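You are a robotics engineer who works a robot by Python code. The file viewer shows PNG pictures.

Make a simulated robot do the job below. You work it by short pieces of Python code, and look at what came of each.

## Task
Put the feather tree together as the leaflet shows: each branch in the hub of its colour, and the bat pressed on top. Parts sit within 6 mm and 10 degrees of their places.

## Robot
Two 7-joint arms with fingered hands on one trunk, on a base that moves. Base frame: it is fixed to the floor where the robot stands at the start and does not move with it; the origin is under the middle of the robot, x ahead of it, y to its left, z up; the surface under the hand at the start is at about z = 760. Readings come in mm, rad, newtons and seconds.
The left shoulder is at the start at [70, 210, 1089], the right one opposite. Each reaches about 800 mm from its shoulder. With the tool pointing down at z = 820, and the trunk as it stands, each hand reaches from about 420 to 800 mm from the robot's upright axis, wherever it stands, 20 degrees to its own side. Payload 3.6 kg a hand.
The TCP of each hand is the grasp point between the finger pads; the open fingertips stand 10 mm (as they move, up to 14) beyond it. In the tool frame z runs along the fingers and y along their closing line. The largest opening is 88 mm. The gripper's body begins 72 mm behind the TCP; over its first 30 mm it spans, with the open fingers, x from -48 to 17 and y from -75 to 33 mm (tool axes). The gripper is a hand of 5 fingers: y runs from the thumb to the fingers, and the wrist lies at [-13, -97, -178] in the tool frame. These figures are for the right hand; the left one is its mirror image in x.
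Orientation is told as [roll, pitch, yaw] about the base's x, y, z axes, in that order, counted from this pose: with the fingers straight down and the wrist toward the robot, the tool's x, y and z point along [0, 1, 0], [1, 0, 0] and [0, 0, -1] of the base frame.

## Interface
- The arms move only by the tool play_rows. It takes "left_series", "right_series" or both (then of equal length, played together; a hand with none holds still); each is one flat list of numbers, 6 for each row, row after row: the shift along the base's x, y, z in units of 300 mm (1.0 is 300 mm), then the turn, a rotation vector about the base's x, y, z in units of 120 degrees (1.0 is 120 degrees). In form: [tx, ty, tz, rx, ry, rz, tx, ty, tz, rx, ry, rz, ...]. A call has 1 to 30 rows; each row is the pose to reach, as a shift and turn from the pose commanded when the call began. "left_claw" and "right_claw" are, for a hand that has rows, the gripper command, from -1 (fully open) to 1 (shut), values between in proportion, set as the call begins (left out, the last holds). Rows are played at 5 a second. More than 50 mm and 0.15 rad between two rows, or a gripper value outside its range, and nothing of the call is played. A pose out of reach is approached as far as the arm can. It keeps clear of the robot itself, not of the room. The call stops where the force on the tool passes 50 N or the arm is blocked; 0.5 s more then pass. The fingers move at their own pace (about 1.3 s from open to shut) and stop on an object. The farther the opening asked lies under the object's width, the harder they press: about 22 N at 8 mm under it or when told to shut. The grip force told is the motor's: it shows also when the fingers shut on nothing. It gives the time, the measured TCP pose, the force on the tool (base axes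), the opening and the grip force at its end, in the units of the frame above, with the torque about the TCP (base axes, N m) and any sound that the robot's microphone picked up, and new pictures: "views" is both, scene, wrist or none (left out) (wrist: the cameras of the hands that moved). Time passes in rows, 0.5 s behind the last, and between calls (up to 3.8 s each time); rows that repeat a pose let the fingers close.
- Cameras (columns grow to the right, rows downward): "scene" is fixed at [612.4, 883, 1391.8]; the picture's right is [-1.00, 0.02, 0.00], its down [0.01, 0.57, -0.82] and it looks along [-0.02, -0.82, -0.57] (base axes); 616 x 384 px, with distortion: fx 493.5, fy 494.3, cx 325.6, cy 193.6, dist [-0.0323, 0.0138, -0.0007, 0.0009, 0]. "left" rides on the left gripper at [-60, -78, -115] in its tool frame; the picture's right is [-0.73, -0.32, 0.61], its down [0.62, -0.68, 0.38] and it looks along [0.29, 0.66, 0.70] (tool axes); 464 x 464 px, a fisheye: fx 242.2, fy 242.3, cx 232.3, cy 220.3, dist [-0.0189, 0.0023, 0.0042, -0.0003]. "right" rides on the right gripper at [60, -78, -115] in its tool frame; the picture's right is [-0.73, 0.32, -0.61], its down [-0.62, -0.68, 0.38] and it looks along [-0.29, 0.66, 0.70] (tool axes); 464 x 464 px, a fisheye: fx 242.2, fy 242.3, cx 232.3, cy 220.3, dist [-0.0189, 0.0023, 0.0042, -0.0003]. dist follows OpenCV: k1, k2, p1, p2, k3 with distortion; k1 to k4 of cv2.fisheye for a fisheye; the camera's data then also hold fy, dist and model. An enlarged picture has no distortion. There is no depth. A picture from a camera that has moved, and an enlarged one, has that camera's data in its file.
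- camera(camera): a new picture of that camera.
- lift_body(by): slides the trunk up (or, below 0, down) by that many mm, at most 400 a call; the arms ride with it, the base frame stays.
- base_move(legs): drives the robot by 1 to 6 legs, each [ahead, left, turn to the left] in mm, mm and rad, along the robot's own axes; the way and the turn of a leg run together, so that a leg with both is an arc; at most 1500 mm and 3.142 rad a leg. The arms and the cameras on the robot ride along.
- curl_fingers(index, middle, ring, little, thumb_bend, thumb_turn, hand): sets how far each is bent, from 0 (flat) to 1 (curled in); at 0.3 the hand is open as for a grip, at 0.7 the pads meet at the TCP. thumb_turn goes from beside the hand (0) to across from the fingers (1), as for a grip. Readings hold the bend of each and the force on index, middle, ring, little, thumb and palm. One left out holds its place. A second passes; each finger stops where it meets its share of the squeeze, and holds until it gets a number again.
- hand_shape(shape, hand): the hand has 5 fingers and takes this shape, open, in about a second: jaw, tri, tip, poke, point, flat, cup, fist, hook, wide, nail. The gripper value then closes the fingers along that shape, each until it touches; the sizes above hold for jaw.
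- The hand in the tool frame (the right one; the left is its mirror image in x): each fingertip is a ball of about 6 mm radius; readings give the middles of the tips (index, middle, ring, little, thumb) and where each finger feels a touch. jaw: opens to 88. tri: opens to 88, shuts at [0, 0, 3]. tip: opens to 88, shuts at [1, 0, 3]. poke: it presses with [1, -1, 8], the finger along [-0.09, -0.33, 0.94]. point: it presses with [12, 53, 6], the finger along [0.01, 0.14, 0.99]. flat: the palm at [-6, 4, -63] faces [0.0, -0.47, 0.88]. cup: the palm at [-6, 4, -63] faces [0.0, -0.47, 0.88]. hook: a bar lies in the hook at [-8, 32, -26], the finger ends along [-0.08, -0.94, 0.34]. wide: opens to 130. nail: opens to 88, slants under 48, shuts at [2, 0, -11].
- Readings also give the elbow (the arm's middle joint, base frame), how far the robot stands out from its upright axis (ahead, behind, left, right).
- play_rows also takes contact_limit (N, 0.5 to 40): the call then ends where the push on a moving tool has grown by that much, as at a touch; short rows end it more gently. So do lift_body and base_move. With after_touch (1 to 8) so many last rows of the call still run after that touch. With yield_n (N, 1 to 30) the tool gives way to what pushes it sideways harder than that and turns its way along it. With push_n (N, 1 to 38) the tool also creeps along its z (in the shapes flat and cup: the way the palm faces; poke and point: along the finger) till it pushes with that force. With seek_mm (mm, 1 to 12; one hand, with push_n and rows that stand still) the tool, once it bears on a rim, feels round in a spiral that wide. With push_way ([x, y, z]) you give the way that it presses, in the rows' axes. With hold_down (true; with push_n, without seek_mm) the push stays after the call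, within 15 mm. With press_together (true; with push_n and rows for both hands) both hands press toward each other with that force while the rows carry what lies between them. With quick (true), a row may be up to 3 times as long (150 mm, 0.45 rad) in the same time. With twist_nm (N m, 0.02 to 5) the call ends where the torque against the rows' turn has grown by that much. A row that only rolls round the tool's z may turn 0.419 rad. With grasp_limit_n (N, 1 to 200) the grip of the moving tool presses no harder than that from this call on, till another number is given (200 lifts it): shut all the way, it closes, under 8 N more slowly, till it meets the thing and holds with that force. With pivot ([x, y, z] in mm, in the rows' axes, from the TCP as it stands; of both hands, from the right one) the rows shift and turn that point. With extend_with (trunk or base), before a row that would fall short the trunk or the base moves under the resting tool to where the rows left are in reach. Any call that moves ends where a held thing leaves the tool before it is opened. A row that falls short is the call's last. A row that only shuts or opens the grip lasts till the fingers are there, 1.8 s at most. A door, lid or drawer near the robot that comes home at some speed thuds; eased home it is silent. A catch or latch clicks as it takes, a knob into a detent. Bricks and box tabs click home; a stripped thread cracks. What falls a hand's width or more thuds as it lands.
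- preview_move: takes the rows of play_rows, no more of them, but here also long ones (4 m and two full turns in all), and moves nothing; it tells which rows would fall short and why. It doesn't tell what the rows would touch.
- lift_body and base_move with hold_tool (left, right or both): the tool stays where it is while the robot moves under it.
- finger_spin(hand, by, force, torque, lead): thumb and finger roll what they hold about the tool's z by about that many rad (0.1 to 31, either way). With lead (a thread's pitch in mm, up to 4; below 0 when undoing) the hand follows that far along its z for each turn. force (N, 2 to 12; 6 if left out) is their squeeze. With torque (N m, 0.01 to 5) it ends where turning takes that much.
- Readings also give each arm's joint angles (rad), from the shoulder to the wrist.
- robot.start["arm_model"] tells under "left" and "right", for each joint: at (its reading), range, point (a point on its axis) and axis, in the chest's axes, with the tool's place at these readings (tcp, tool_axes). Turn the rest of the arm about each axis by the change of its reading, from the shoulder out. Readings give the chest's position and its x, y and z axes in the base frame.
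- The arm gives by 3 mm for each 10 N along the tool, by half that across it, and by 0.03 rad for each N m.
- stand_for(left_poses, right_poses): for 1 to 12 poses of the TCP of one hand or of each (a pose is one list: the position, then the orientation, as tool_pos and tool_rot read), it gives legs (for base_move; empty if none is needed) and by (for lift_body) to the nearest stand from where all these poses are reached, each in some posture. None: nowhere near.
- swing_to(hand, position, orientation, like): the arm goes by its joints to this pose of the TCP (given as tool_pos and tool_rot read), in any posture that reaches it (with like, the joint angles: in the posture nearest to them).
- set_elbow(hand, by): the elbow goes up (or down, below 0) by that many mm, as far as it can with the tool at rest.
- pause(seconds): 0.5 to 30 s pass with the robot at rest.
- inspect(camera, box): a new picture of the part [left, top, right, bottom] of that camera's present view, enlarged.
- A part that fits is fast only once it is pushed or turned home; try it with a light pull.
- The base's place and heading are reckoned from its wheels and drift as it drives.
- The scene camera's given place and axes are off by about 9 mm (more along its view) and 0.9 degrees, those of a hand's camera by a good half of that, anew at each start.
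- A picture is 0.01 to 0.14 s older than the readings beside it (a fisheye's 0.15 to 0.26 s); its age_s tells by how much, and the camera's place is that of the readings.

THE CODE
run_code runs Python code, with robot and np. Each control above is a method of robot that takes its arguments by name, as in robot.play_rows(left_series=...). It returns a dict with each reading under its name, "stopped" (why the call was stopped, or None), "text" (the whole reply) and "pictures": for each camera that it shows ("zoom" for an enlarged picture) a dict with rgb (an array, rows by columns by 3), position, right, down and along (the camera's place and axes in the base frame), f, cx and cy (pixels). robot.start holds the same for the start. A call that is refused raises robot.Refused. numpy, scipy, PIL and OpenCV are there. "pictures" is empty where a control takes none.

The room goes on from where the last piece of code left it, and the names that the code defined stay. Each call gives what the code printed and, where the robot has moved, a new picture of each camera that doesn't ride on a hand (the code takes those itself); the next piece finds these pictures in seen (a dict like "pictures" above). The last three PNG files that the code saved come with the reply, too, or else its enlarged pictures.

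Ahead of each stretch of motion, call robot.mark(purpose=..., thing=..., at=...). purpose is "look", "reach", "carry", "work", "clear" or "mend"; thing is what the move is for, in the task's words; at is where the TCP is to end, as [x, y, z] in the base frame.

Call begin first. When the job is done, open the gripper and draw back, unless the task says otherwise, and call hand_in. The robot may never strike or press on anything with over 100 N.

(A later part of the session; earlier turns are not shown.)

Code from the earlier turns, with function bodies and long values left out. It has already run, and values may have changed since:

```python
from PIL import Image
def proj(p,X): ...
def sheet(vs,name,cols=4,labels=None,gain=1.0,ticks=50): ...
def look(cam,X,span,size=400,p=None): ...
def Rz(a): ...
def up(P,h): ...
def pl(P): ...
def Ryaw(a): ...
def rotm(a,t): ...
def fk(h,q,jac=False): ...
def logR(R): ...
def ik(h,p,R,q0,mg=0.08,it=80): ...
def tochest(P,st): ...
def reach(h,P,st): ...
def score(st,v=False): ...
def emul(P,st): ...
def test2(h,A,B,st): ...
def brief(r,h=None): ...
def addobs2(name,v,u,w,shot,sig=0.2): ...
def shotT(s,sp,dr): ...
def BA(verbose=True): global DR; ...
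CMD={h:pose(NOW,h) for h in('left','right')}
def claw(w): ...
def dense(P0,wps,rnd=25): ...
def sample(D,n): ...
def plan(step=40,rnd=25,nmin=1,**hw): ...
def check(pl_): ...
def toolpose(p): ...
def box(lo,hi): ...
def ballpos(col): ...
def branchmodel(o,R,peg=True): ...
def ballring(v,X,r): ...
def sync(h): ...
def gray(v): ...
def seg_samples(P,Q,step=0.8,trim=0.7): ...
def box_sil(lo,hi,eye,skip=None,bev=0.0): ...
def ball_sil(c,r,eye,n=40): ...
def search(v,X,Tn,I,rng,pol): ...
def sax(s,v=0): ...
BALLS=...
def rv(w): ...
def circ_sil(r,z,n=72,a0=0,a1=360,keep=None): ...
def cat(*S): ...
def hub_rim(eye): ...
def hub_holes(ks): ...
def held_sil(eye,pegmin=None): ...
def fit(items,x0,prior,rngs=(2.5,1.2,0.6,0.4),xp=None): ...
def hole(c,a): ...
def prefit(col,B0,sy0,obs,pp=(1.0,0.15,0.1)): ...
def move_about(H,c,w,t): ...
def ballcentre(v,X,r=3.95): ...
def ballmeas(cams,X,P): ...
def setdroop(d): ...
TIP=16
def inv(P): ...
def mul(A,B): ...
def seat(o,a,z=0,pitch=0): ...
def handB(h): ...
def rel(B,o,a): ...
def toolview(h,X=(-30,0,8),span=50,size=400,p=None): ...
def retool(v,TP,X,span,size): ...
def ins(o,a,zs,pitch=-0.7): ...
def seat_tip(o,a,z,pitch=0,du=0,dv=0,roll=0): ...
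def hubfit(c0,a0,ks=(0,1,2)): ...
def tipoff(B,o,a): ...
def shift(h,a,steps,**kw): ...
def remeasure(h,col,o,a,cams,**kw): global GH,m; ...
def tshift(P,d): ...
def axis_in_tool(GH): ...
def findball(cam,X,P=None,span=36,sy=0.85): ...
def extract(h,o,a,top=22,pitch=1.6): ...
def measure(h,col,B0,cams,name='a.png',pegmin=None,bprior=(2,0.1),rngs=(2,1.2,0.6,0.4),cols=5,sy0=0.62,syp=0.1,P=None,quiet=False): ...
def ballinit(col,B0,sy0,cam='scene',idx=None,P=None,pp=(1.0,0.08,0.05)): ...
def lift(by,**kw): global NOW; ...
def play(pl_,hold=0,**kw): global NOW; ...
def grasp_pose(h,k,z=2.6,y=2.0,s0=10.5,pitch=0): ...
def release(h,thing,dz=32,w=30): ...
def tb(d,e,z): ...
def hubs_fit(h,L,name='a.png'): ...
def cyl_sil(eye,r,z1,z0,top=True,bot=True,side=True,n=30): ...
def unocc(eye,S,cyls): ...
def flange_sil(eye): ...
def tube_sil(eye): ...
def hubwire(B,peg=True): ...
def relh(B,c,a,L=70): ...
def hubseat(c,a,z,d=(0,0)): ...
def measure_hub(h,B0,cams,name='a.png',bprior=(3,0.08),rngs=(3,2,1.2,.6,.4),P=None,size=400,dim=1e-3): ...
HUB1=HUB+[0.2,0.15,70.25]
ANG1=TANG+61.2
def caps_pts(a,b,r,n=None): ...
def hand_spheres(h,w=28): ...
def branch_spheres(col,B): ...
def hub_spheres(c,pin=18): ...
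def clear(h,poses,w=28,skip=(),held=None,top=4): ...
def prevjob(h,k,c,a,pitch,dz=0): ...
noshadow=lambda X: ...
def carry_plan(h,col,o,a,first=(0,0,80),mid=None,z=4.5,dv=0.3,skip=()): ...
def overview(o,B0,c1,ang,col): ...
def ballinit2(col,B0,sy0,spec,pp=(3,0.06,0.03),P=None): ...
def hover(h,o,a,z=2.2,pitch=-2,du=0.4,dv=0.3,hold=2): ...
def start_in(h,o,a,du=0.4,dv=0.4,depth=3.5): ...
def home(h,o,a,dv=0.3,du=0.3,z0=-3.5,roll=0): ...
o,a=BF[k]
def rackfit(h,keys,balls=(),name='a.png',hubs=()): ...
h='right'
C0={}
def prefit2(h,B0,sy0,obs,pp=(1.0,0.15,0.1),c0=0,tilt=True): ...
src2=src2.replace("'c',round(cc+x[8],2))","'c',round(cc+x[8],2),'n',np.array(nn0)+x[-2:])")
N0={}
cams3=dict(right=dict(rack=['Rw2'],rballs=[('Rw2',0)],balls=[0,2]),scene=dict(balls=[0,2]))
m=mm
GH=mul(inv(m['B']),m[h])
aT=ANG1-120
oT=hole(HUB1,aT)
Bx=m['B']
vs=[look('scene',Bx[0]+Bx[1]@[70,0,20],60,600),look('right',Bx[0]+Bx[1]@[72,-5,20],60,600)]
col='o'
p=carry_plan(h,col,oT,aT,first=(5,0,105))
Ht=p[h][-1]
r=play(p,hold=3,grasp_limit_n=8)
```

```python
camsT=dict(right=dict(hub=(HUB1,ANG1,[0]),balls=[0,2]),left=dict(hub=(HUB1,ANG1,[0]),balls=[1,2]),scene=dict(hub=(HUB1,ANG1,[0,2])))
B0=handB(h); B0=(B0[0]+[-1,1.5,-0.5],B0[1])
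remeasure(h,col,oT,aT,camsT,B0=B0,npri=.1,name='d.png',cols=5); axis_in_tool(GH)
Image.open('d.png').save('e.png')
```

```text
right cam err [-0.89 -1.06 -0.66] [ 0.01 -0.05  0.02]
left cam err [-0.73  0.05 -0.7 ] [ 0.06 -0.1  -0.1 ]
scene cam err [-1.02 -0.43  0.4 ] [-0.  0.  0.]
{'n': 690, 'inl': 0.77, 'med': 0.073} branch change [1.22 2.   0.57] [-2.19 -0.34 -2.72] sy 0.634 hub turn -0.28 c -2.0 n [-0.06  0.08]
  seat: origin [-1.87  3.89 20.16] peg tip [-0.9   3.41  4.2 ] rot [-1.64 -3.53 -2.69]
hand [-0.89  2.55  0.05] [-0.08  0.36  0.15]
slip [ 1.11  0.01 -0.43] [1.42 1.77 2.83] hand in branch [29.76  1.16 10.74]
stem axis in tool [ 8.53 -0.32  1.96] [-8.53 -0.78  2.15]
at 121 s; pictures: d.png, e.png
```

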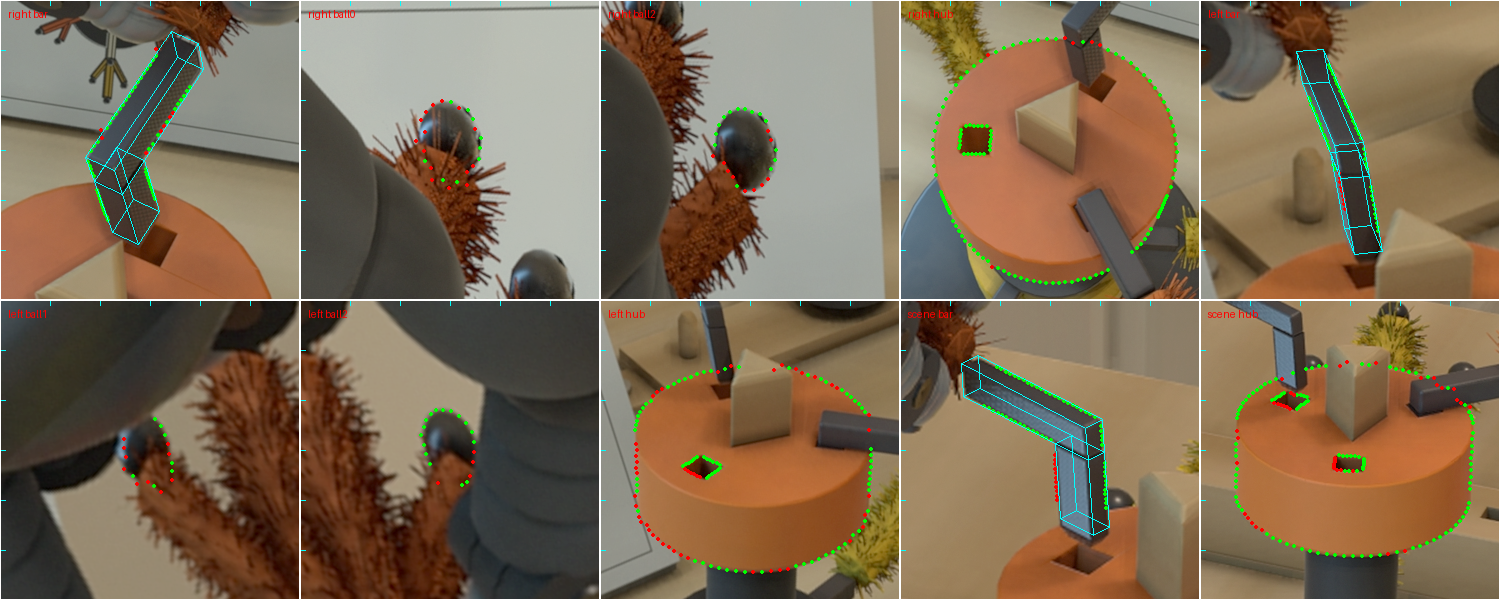

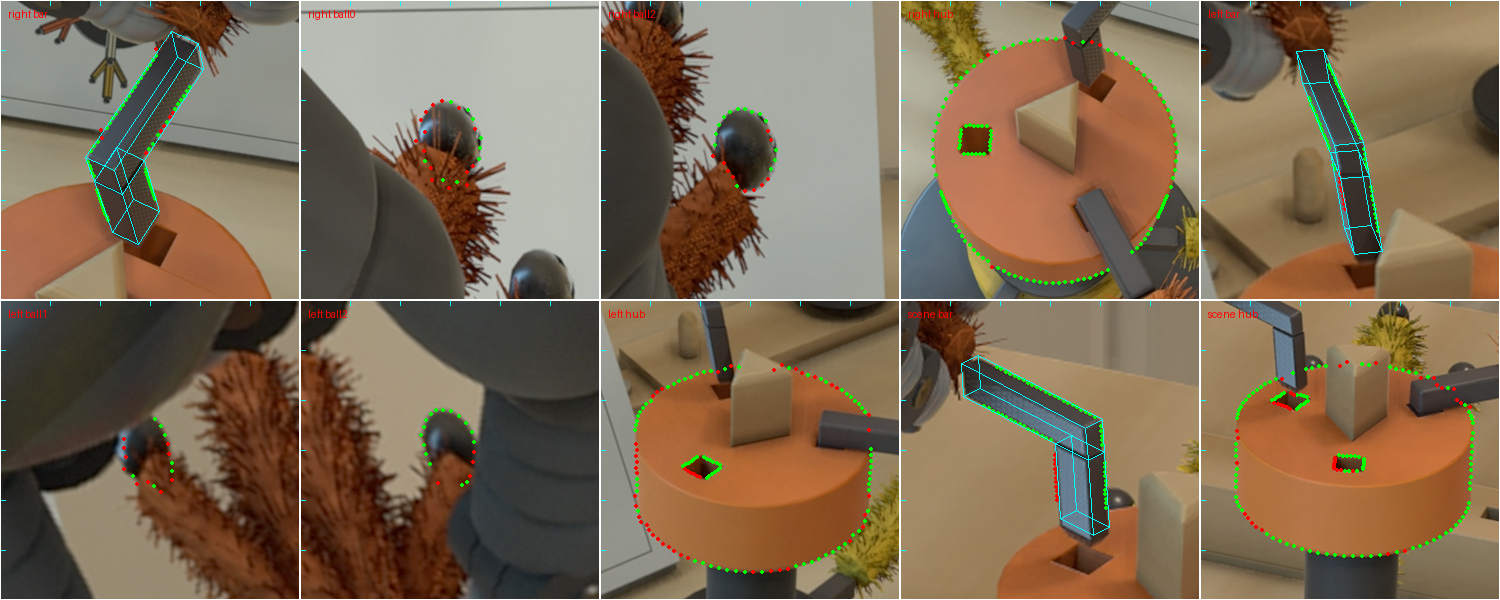

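```python
r=hover(h,oT,aT,dv=0.3)
camsT['left']['balls']=[2]
remeasure(h,col,oT,aT,camsT,npri=.1,name='d.png',cols=5); axis_in_tool(GH); print('visual tip',Rz(-aT)@(m['S'][0]+m['S'][1]@[0,0,-TIP]-oT))
```

```text
{'right': 6} ['every row is in reach']
right err [-1.32 -2.19  2.02] [-0.25 -0.34 -0.3 ] q [1.765, 0.408, -1.909, 1.604, 1.372, -1.047, 0.251]
t 122.3 stopped None {}
right [625.2, 105.0, 966.6] [-0.303, 0.308, 0.89] F [-0.2, -1.1, 0.4] M [-0.02, -0.02, 0.01] w 7.6 g 7.8 ff [3.4, 2.5, 0.1, 0.0, 5.8, 0.0]
right cam err [-1.43 -0.4   0.83] [-0.02 -0.05  0.05]
left cam err [-0.52  0.31 -0.49] [ 0.08 -0.11 -0.13]
scene cam err [-1.01 -0.41  0.4 ] [-0.  0.  0.]
{'n': 652, 'inl': 0.77, 'med': 0.068} branch change [-0.22 -1.29  0.22] [-0.31 -0.92 -0.79] sy 0.636 hub turn -0.18 c -2.0 n [-0.04  0.07]
  seat: origin [ 0.46 -0.66 18.17] peg tip [ 1.28 -0.6   2.19] rot [ 0.26 -2.93 -0.79]
hand [ 0.38 -1.46  0.41] [-0.37 -0.32 -0.13]
slip [-0.07 -0.04 -0.04] [-0.37  0.45  0.67] hand in branch [29.7   1.12 10.7 ]
stem axis in tool [ 8.45 -0.16  1.96] [-8.6  -0.87  2.09]
visual tip [ 0.91 -3.38  3.25]
at 122 s; pictures: scene, d.png
```

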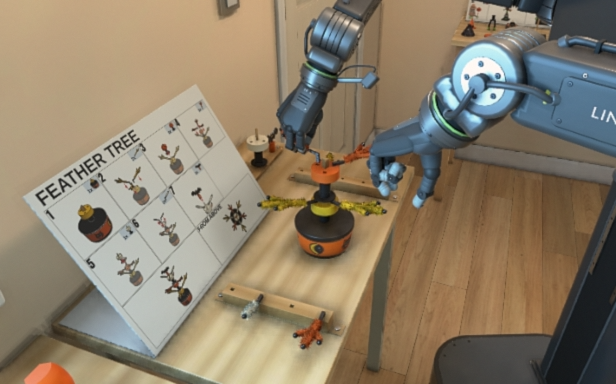

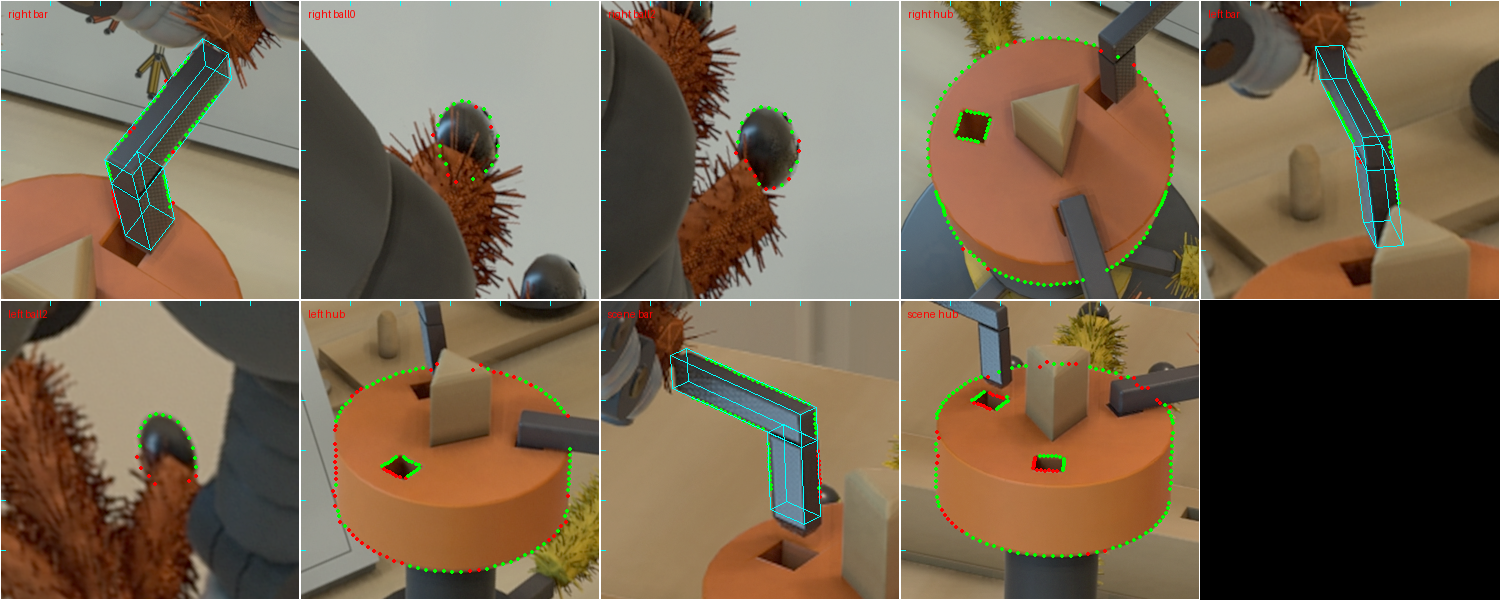

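```python
r=start_in(h,oT,aT,du=0.4,dv=0.55)
remeasure(h,col,oT,aT,camsT,npri=.1,name='d.png',cols=5,pegmin=-9); axis_in_tool(GH); print('visual tip',Rz(-aT)@(m['S'][0]+m['S'][1]@[0,0,-TIP]-oT))
```

```text
right err [-0.63  0.18  1.29] [ 0.15  0.11 -0.03] q [1.752, 0.403, -1.911, 1.599, 1.361, -1.04, 0.257]
t 123.4 stopped None {}
right [625.3, 107.4, 960.6] [-0.301, 0.309, 0.893] F [-0.4, 0.9, 1.2] M [0.0, 0.02, -0.03] w 8.3 g 7.8 ff [3.2, 2.9, 0.0, 0.0, 6.7, 0.0]
right cam err [-1.2  -0.11  0.41] [-0.03 -0.03  0.07]
left cam err [-0.54 -0.34 -1.11] [ 0.05 -0.12 -0.14]
scene cam err [-1.63 -0.4   0.37] [-0. -0.  0.]
{'n': 641, 'inl': 0.74, 'med': 0.085} branch change [ 0.15 -0.61  2.05] [0.74 5.5  0.51] sy 0.621 hub turn -0.18 c -2.0 n [-0.02  0.1 ]
  seat: origin [-0.22 -0.2  15.82] peg tip [-0.77 -0.85 -0.16] rot [-2.32  1.99 -0.23]
hand [ 0.84 -0.3   0.45] [0.19 0.1  0.24]
slip [-0.28 -0.35 -0.32] [ 2.7  -4.71 -0.37] hand in branch [29.41  0.77 10.38]
stem axis in tool [ 8.18 -0.32  1.01] [-8.83 -0.33  2.4 ]
visual tip [-1.08 -3.23  0.86]
at 123 s; pictures: scene, d.png
```

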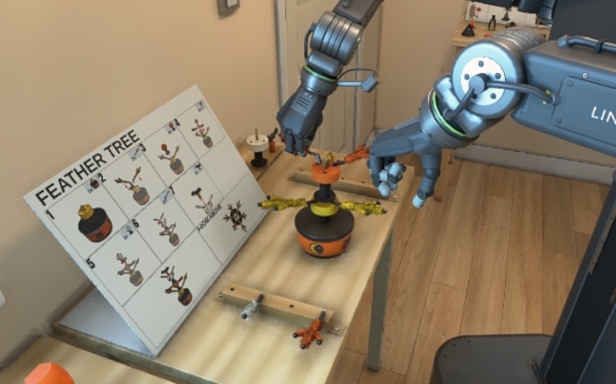

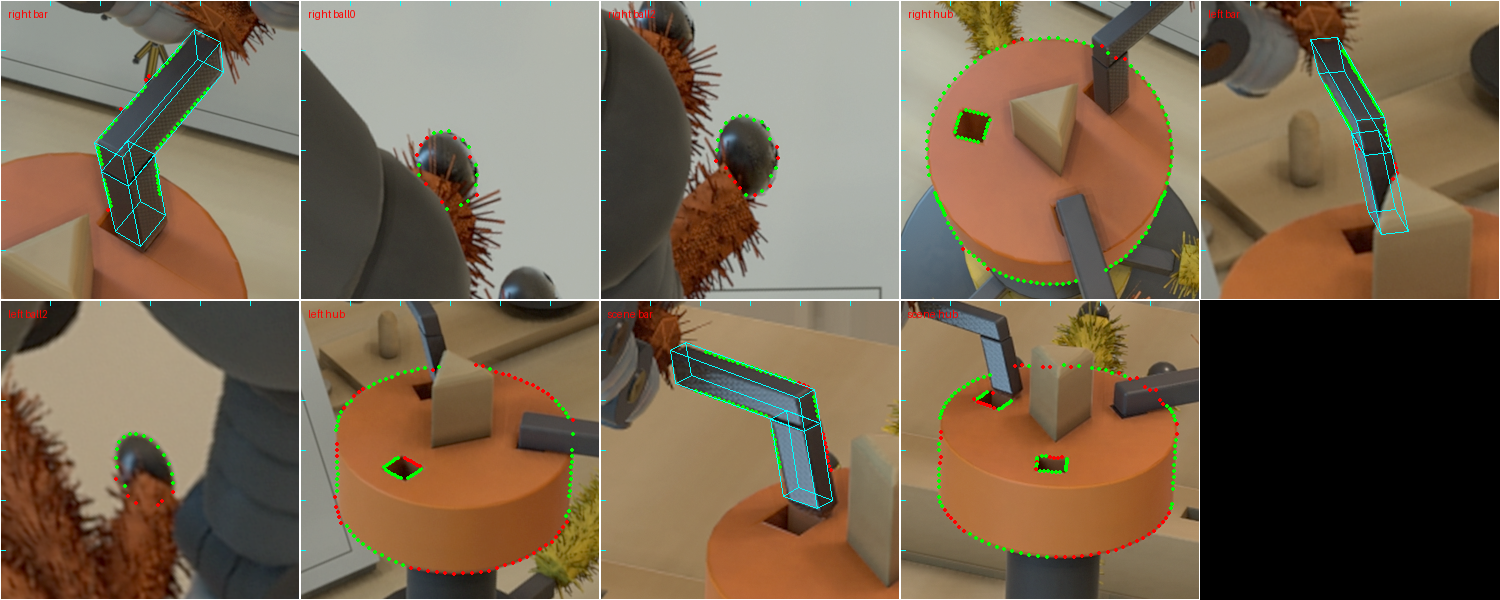

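```python
C0['right']=1.5
remeasure(h,col,oT,aT,camsT,npri=.1,name='d.png',cols=5,pegmin=-9,B0=(m['B'][0]+Rz(aT)@[0,-1.2,0.3],m['B'][1]))
robot.mark(purpose='mend',thing='orange branch',at=[float(x) for x in mul(seat(oT,aT),GH)[0]])
Ht=mul(seat_tip(oT,aT,1.6,-1.5,0.4,0.3),GH); H=CMD[h]
print(Rz(-aT)@(Ht[0]-H[0]),np.degrees(logR(Ht[1]@H[1].T)))
r=play({h:[up(H,1.8),((Ht[0]+H[0])/2+[0,0,1.2],rv(logR(Ht[1]@H[1].T)/2)@H[1]),Ht]},hold=1)
remeasure(h,col,oT,aT,camsT,npri=.1,name='d.png',cols=5,pegmin=-9); axis_in_tool(GH); print('visual tip',Rz(-aT)@(m['S'][0]+m['S'][1]@[0,0,-TIP]-oT))
```

```text
right cam err [-1.19 -0.1   0.4 ] [-0.03 -0.03  0.07]
left cam err [-0.55 -0.3  -1.1 ] [ 0.05 -0.13 -0.14]
scene cam err [-1.64 -0.41  0.36] [-0.  0.  0.]
{'n': 641, 'inl': 0.74, 'med': 0.09} branch change [-0.05  0.    0.21] [0.09 0.03 0.14] sy 0.623 hub turn -0.2 c 1.5 n [-0.03  0.11]
  seat: origin [-0.26 -1.46 16.35] peg tip [-0.84 -2.1   0.37] rot [-2.27  2.06 -0.08]
hand [-0.   -0.01  0.01] [ 0. -0. -0.]
slip [ 0.05  1.21 -0.43] [-0.04 -0.07 -0.15] hand in branch [29.46  1.97  9.94]
[-0.37  1.44  3.17] [-0.19 -4.22  0.11]
right err [-0.66 -0.48  1.97] [ 0.18  0.17 -0.26] q [1.789, 0.41, -1.95, 1.66, 1.279, -1.005, 0.346]
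t 124.5 stopped None {}
right [626.3, 107.4, 964.9] [-0.358, 0.264, 0.879] F [0.1, -0.2, -0.6] M [0.03, -0.01, 0.02] w 8.4 g 8.7 ff [3.3, 2.9, 0.0, 0.0, 6.2, 0.1]
right cam err [ 1.09 -0.82 -0.31] [-0.07 -0.04  0.01]
left cam err [ 1.13 -0.53 -1.46] [ 0.09 -0.05 -0.05]
scene cam err [0.1  0.08 0.12] [-0.  0.  0.]
{'n': 646, 'inl': 0.83, 'med': 0.064} branch change [-1.45 -0.2  -0.59] [-1.69 -1.35  0.33] sy 0.618 hub turn -1.03 c 1.5 n [-0.02  0.07]
  seat: origin [-0.96 -0.82 16.47] peg tip [ 0.04 -0.99  0.5 ] rot [-0.61 -3.58  0.34]
hand [-1.38 -0.83  0.14] [ 0.27  0.05 -0.15]
slip [-0.    0.    0.24] [ 0.79  2.28 -0.51] hand in branch [29.46  1.97 10.18]
stem axis in tool [ 8.13 -1.58  1.47] [-8.92 -1.53  2.15]
visual tip [-0.11 -2.11  0.88]
at 125 s; pictures: scene, d.png
```

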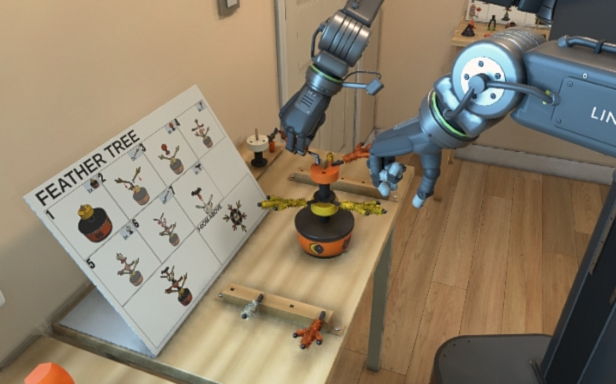

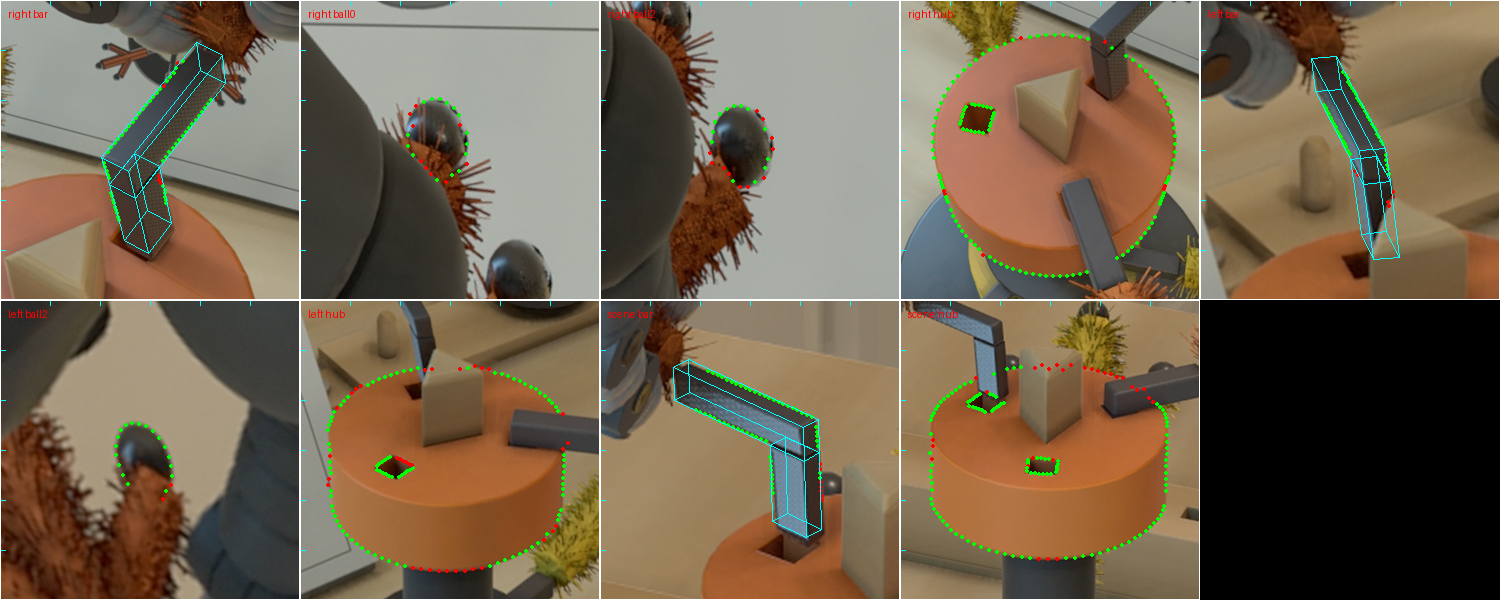

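```python
r=shift(h,aT,[[0,0.3,1.2],[0.2,1.6,1.2]],hold=1)
remeasure(h,col,oT,aT,camsT,npri=.1,name='d.png',cols=5,pegmin=-9); axis_in_tool(GH); print('visual tip',Rz(-aT)@(m['S'][0]+m['S'][1]@[0,0,-TIP]-oT))
```

```text
right err [0.36 0.41 1.83] [-0.17  0.12 -0.03] q [1.789, 0.407, -1.948, 1.655, 1.283, -1.007, 0.342]
t 125.5 stopped None {}
right [626.8, 109.6, 966.1] [-0.359, 0.265, 0.88] F [0.7, 0.0, 0.4] M [0.03, 0.02, 0.02] w 7.2 g 7.8 ff [3.2, 2.3, 0.0, 0.0, 5.8, 0.0]
right cam err [-1.97 -0.43  0.38] [-0.01 -0.05  0.02]
left cam err [-0.35 -0.86 -1.05] [ 0.07 -0.1  -0.11]
scene cam err [-1.42 -0.4   0.38] [-0. -0.  0.]
{'n': 639, 'inl': 0.74, 'med': 0.083} branch change [ 1.82  0.31 -0.71] [-0.16 -0.78 -0.41] sy 0.632 hub turn -0.47 c 1.5 n [-0.02  0.07]
  seat: origin [ 0.6   2.21 16.76] peg tip [1.8  2.12 0.81] rot [-0.31 -4.3  -0.09]
hand [ 1.22  1.24 -0.38] [-0.14  0.02  0.11]
slip [0.   0.08 0.15] [-0.4   0.66  0.56] hand in branch [29.47  2.06 10.33]
stem axis in tool [ 8.19 -1.51  1.7 ] [-8.87 -1.69  2.24]
visual tip [1.64 0.79 1.26]
at 126 s; pictures: scene, d.png
```

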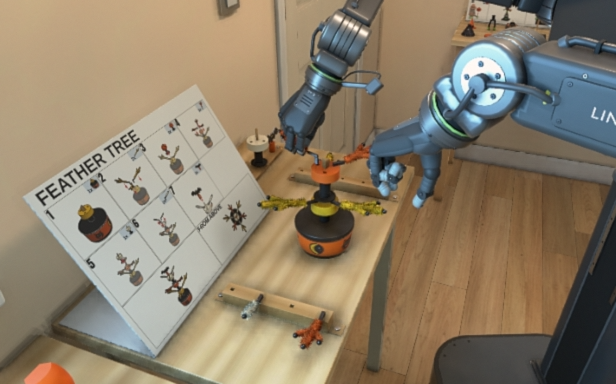

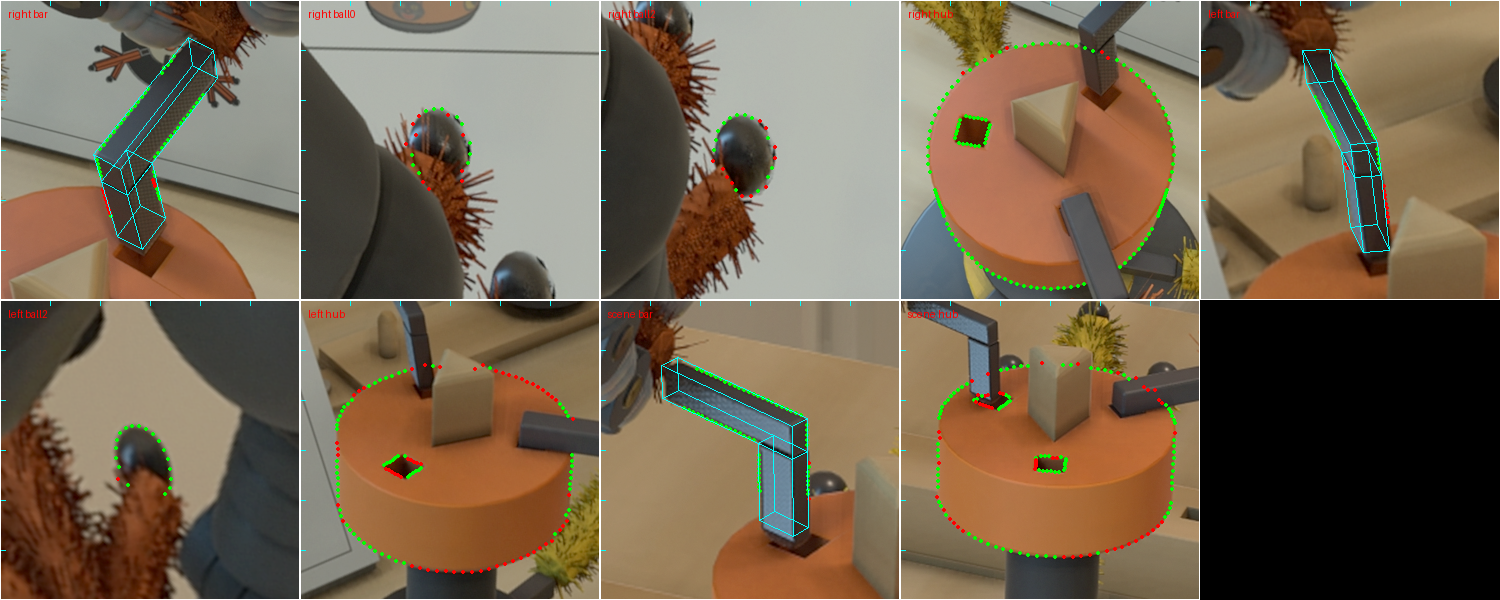

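```python
Ht=mul(seat_tip(oT,aT,1.3,-3,0.4,0.6),GH); H=CMD[h]; print(Rz(-aT)@(Ht[0]-H[0]),np.degrees(logR(Ht[1]@H[1].T)))
r=play({h:[Ht]},hold=1)
remeasure(h,col,oT,aT,camsT,npri=.1,name='d.png',cols=5,pegmin=-9); axis_in_tool(GH); print('visual tip',Rz(-aT)@(m['S'][0]+m['S'][1]@[0,0,-TIP]-oT))
```

```text
[-0.76 -1.62 -0.13] [1.   0.89 0.09]
right err [-1.28 -0.01  2.54] [-0.01 -0.35 -0.39] q [1.785, 0.419, -1.943, 1.658, 1.295, -0.998, 0.333]
t 126.1 stopped None {}
right [625.3, 108.6, 966.3] [-0.341, 0.256, 0.882] F [0.7, -0.5, 0.0] M [0.01, 0.03, 0.0] w 7.2 g 8.4 ff [3.1, 2.2, 0.0, 0.0, 5.6, 0.1]
right cam err [-2.01 -1.07  0.28] [ 0.02 -0.05 -0.04]
left cam err [-1.88  0.   -0.67] [ 0.   -0.06  0.  ]
scene cam err [-1.25 -0.84  0.52] [ 0. -0.  0.]
{'n': 643, 'inl': 0.72, 'med': 0.088} branch change [ 0.91 -0.05 -0.74] [ 2.35 -1.09  0.98] sy 0.634 hub turn -0.26 c 1.5 n [-0.04  0.1 ]
  seat: origin [ 0.31  1.   16.66] peg tip [1.01 1.72 0.69] rot [ 2.57 -2.54  0.91]
hand [ 1.18  0.61 -0.65] [-0.13 -0.33 -0.16]
slip [0.38 0.25 0.08] [-2.53 -0.81 -0.99] hand in branch [29.85  2.3  10.41]
stem axis in tool [ 8.59 -1.73  1.72] [-8.46 -1.75  2.47]
visual tip [0.82 0.52 1.12]
at 126 s; pictures: scene, d.png
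```

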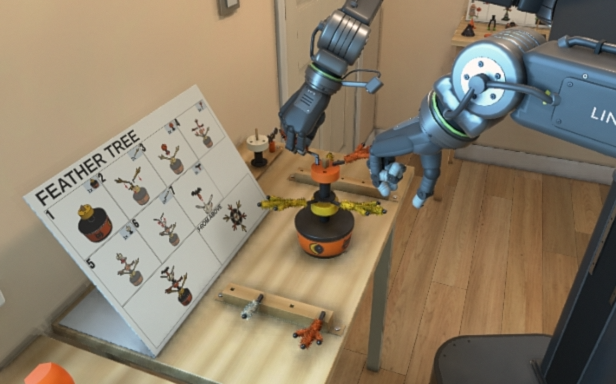

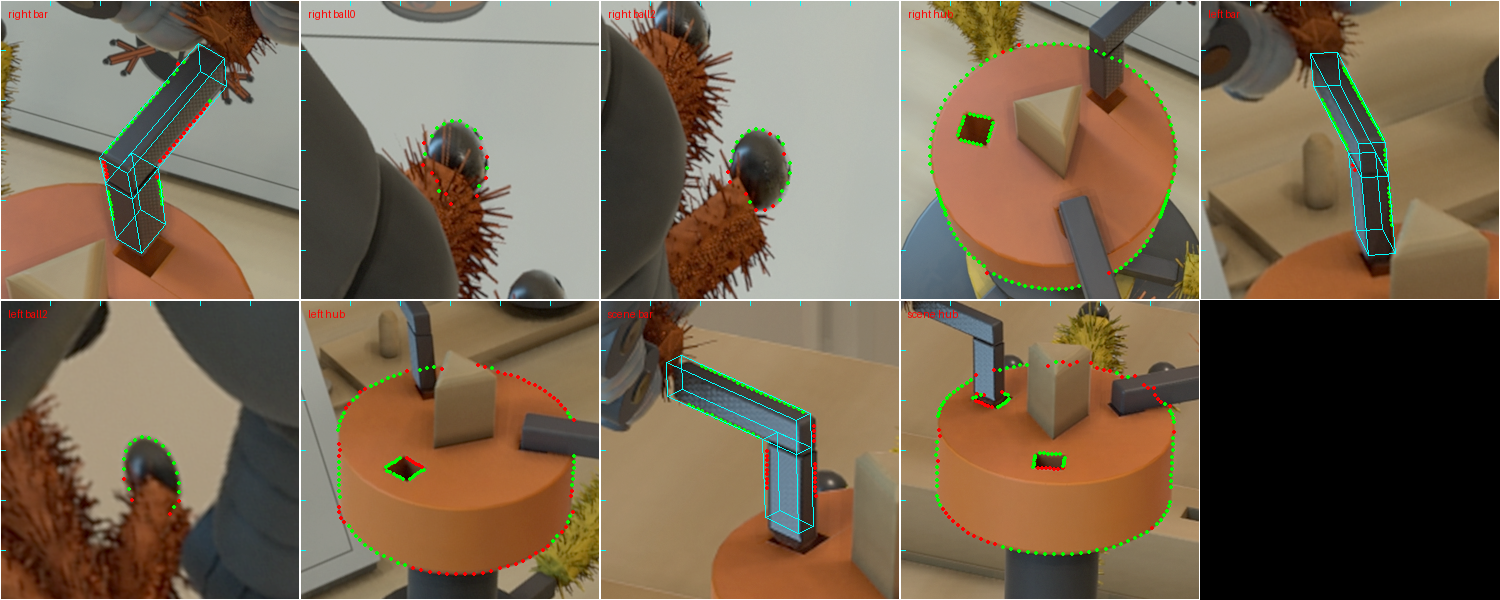

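```python
r=shift(h,aT,[[-0.2,0,1.6],[-1.1,-0.3,1.6]],hold=1)
remeasure(h,col,oT,aT,camsT,npri=.1,name='d.png',cols=5,pegmin=-11); axis_in_tool(GH); print('visual tip',Rz(-aT)@(m['S'][0]+m['S'][1]@[0,0,-TIP]-oT))
```

```text
right err [-2.33 -0.42  3.09] [ 0.13 -0.03 -0.23] q [1.787, 0.419, -1.939, 1.662, 1.295, -1.002, 0.337]
t 126.9 stopped None {}
right [624.5, 108.4, 967.8] [-0.341, 0.256, 0.882] F [0.4, 0.6, 0.6] M [-0.01, -0.01, 0.02] w 7.2 g 7.7 ff [3.2, 2.4, 0.0, 0.0, 5.6, 0.0]
right cam err [-1.66 -0.73  1.63] [ 0.09 -0.07 -0.01]
left cam err [-0.52 -1.22 -1.31] [-0.    0.01 -0.04]
scene cam err [-1.5 -0.9  0.6] [ 0. -0.  0.]
{'n': 656, 'inl': 0.74, 'med': 0.084} branch change [-0.37  1.09 -0.44] [-0.45 -1.13 -0.81] sy 0.644 hub turn -0.87 c 1.5 n [-0.02  0.08]
  seat: origin [-1.64  1.6  17.51] peg tip [-0.6   2.39  1.56] rot [ 2.82 -3.75  0.12]
hand [-1.02  0.6  -0.31] [ 0.04 -0.01  0.03]
slip [ 0.04  0.15 -0.19] [-0.18  1.24  0.79] hand in branch [29.89  2.45 10.22]
stem axis in tool [ 8.59 -1.76  1.72] [-8.47 -2.12  2.19]
visual tip [-0.8   0.78  2.1 ]
at 127 s; pictures: scene, d.png
```

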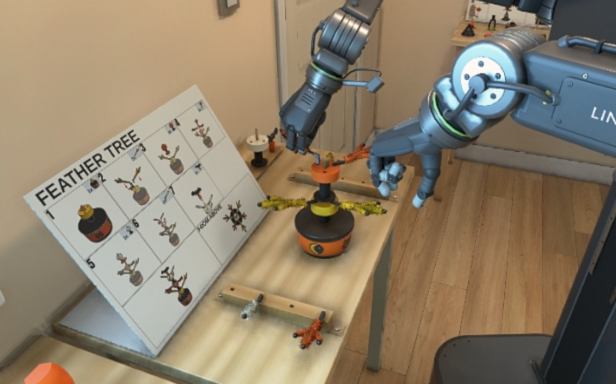

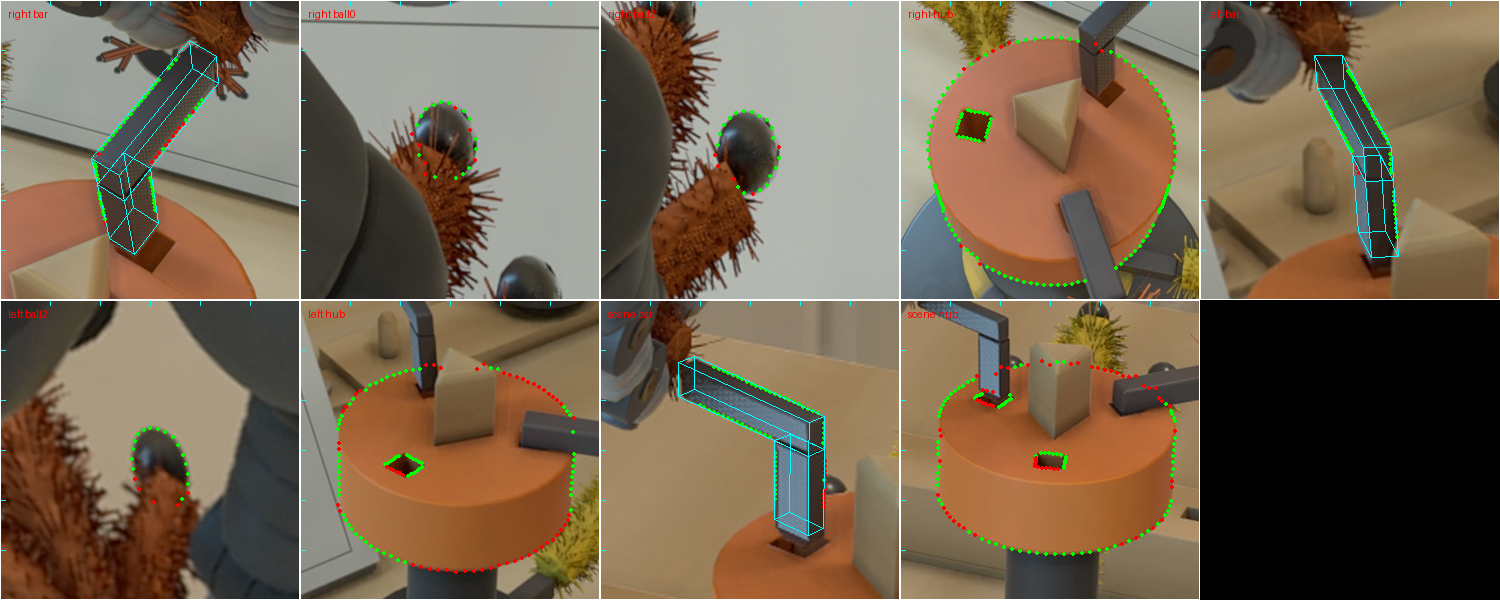

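```python
src3=src2.replace("tf=lambda x,c=c,o=o,a=a:comp(ctf(x,c),(Rz(a+np.degrees(x[7])),o))","tf=lambda x,c=c,o=o,a=a:comp(ctf(x,c),(rv([x[-4],x[-3],0])@Rz(a+np.degrees(x[7])),o))")
src3=src3.replace("+[npri]*2)","+[0.03]*2+[npri]*2)").replace("stf(np.zeros(11))","stf(np.zeros(13))").replace("'n',np.array(nn0)+x[-2:])","'n',np.array(nn0)+x[-2:],'hub tilt',np.degrees(x[-4:-2]))")
src3=src3.replace("da=np.degrees(x[7]))","da=np.degrees(x[7]),tilt=x[-4:-2])")
open('meas4.py','w').write(src3); exec(compile(src3,'meas4.py','exec'),globals())
N0['right']=(-0.02,0.085)
def tiprep():
    Q=rv([*m['tilt'],0])@Rz(m['da']); oo=HUBX+Q@(oT-HUBX); R=Q@Rz(aT); t=R.T@(m['B'][0]+m['B'][1]@[0,0,-TIP]-oo)
    print('TIP vs hole',t,'rot',np.degrees(logR(R.T@m['B'][1])),'visual',R.T@(m['S'][0]+m['S'][1]@[0,0,-TIP]-oo)); return t
HUBX=HUB1
remeasure(h,col,oT,aT,camsT,npri=.03,name='d.png',cols=5,pegmin=-11); t=tiprep()
```

```text
right cam err [-1.9  -0.79  1.59] [ 0.04 -0.01 -0.01]
left cam err [-0.52 -1.6  -1.66] [-0.    0.04 -0.04]
scene cam err [-1.67 -0.78  0.54] [-0.  0.  0.]
{'n': 650, 'inl': 0.83, 'med': 0.065} branch change [0.25 0.06 0.13] [ 0.3  -0.14  0.02] sy 0.641 hub turn -1.4 c 1.5 n [-0.02  0.07] hub tilt [ 0.66 -1.37]
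  seat: origin [-1.48  1.82 17.66] peg tip [-0.45  2.69  1.72] rot [ 3.15 -3.69  0.13]
hand [0.16 0.19 0.04] [ 0.04 -0.06 -0.  ]
slip [-0.02  0.03 -0.09] [-0.26 -0.08 -0.  ] hand in branch [29.87  2.49 10.13]
TIP vs hole [-0.5   3.14  1.44] rot [ 1.85 -2.92  1.56] visual [-0.65  1.48  2.03]
at 127 s; pictures: d.png
```

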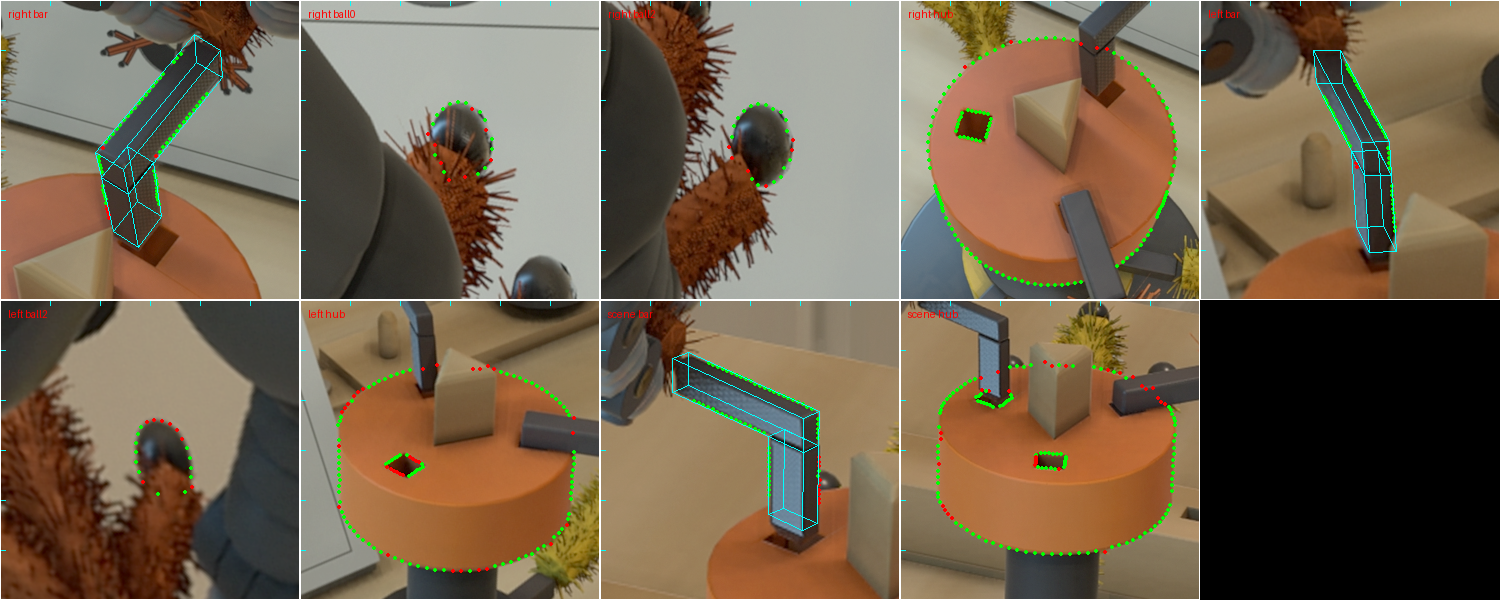

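```python
def holeframe():
    Q=rv([*m['tilt'],0])@Rz(m['da']); return HUBX+Q@(oT-HUBX),Q@Rz(aT)
def tippose(z,pitch=-2,du=0.4,dv=0.5,roll=0):
    oo,R=holeframe(); Rb=R@rv(np.radians([roll,pitch,0])); return mul((oo+R@[du,dv,z]+Rb@[0,0,TIP],Rb),GH)
Ht=tippose(1.7,-2.5,0.3,0.6,0.5); H=CMD[h]; print(Rz(-aT)@(Ht[0]-H[0]),np.degrees(logR(Ht[1]@H[1].T)))
r=play({h:[Ht]},hold=2)
remeasure(h,col,oT,aT,camsT,npri=.03,name='d.png',cols=5,pegmin=-11); t=tiprep()
```

```text
[ 1.01 -2.72 -0.05] [-0.77  1.14 -1.59]
right err [-3.05 -0.25  2.42] [ 0.25  0.17 -0.22] q [1.789, 0.412, -1.937, 1.644, 1.323, -1.028, 0.339]
t 127.6 stopped None {}
right [622.8, 106.9, 966.8] [-0.33, 0.278, 0.858] F [0.1, -0.7, -1.2] M [0.01, 0.04, 0.0] w 5.3 g 8.0 ff [3.6, 3.0, 0.0, 0.1, 6.5, 0.0]
right cam err [-2.59 -0.03  1.34] [0.01 0.06 0.05]
left cam err [-0.43 -1.58 -1.46] [ 0.06 -0.07 -0.13]
scene cam err [-1.65 -0.79  0.53] [-0.  0.  0.]
{'n': 654, 'inl': 0.83, 'med': 0.065} branch change [ 0.01 -0.06  0.19] [ 0.65 -0.59  0.28] sy 0.64 hub turn -1.43 c 1.5 n [-0.04  0.07] hub tilt [ 0.65 -1.37]
  seat: origin [-0.58 -0.41 18.06] peg tip [0.36 0.33 2.11] rot [ 2.7  -3.33 -1.17]
hand [-0.31 -0.23  0.67] [ 0.11  0.02 -0.13]
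slip [-0.3  -0.13  0.44] [-0.83  0.16 -0.37] hand in branch [29.58  2.36 10.57]
TIP vs hole [0.37 0.81 1.87] rot [ 1.41 -2.58  0.28] visual [ 0.18 -0.58  2.38]
at 128 s; pictures: scene, d.png
```

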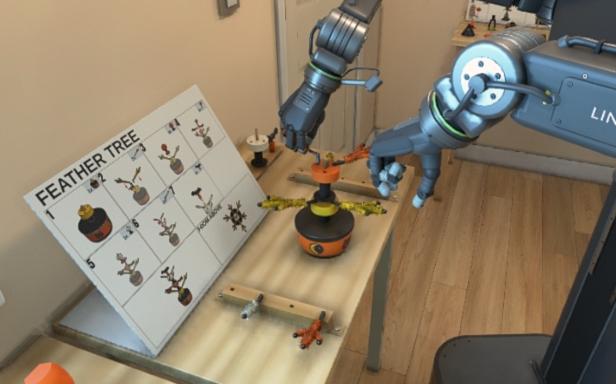

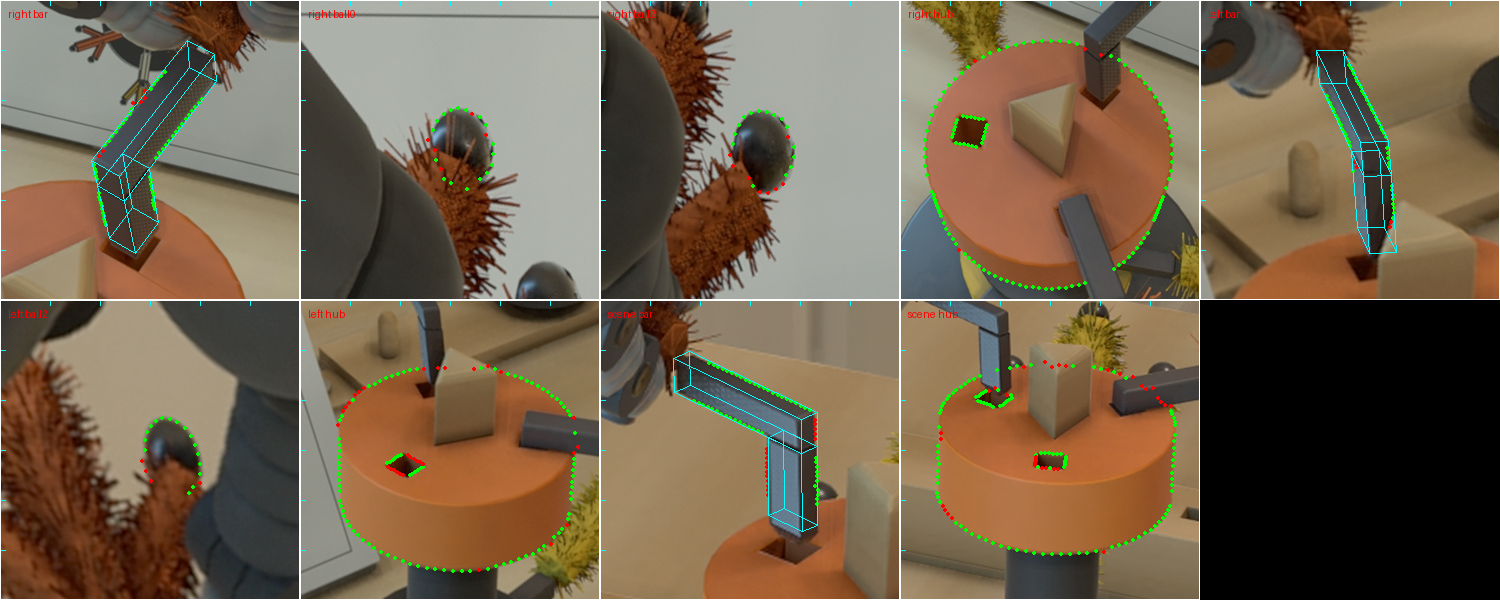

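```python
r=shift(h,aT,[[0,-0.3,-1],[0,-0.3,-2.6],[0,-0.3,-5]],contact_limit=2.5)
remeasure(h,col,oT,aT,camsT,npri=.03,name='d.png',cols=5,pegmin=-9); t=tiprep()
```

```text
right err [-0.79 -2.19  3.86] [-0.03  0.22 -0.07] q [1.78, 0.412, -1.941, 1.642, 1.314, -1.023, 0.34]
t 128.6 stopped None {}
right [624.5, 104.7, 963.9] [-0.331, 0.281, 0.858] F [-0.4, -0.5, -0.8] M [0.0, 0.03, 0.01] w 5.1 g 7.7 ff [3.5, 2.9, 0.0, 0.0, 6.6, 0.0]
right cam err [-1.88 -1.06 -0.04] [-0.08  0.    0.03]
left cam err [-0.6  -1.37 -0.8 ] [ 0.12 -0.08 -0.16]
scene cam err [-1.49 -1.01  0.58] [-0.  0.  0.]
{'n': 633, 'inl': 0.82, 'med': 0.06} branch change [ 0.47 -0.47  0.51] [ 1.09 -0.07 -2.1 ] sy 0.628 hub turn -1.32 c 1.5 n [-0.05  0.06] hub tilt [ 0.93 -1.23]
  seat: origin [ 0.07 -0.22 13.73] peg tip [ 0.88  0.74 -2.22] rot [ 3.56 -2.8  -3.31]
hand [ 0.62 -0.66  1.05] [0.09 0.24 0.03]
slip [-0.15  0.15  0.67] [-0.86 -0.24  2.2 ] hand in branch [29.43  2.51 11.24]
TIP vs hole [ 0.84  1.1  -2.39] rot [ 2.1  -2.35 -1.97] visual [ 0.58 -0.64 -1.76]
at 129 s; pictures: scene, d.png
```

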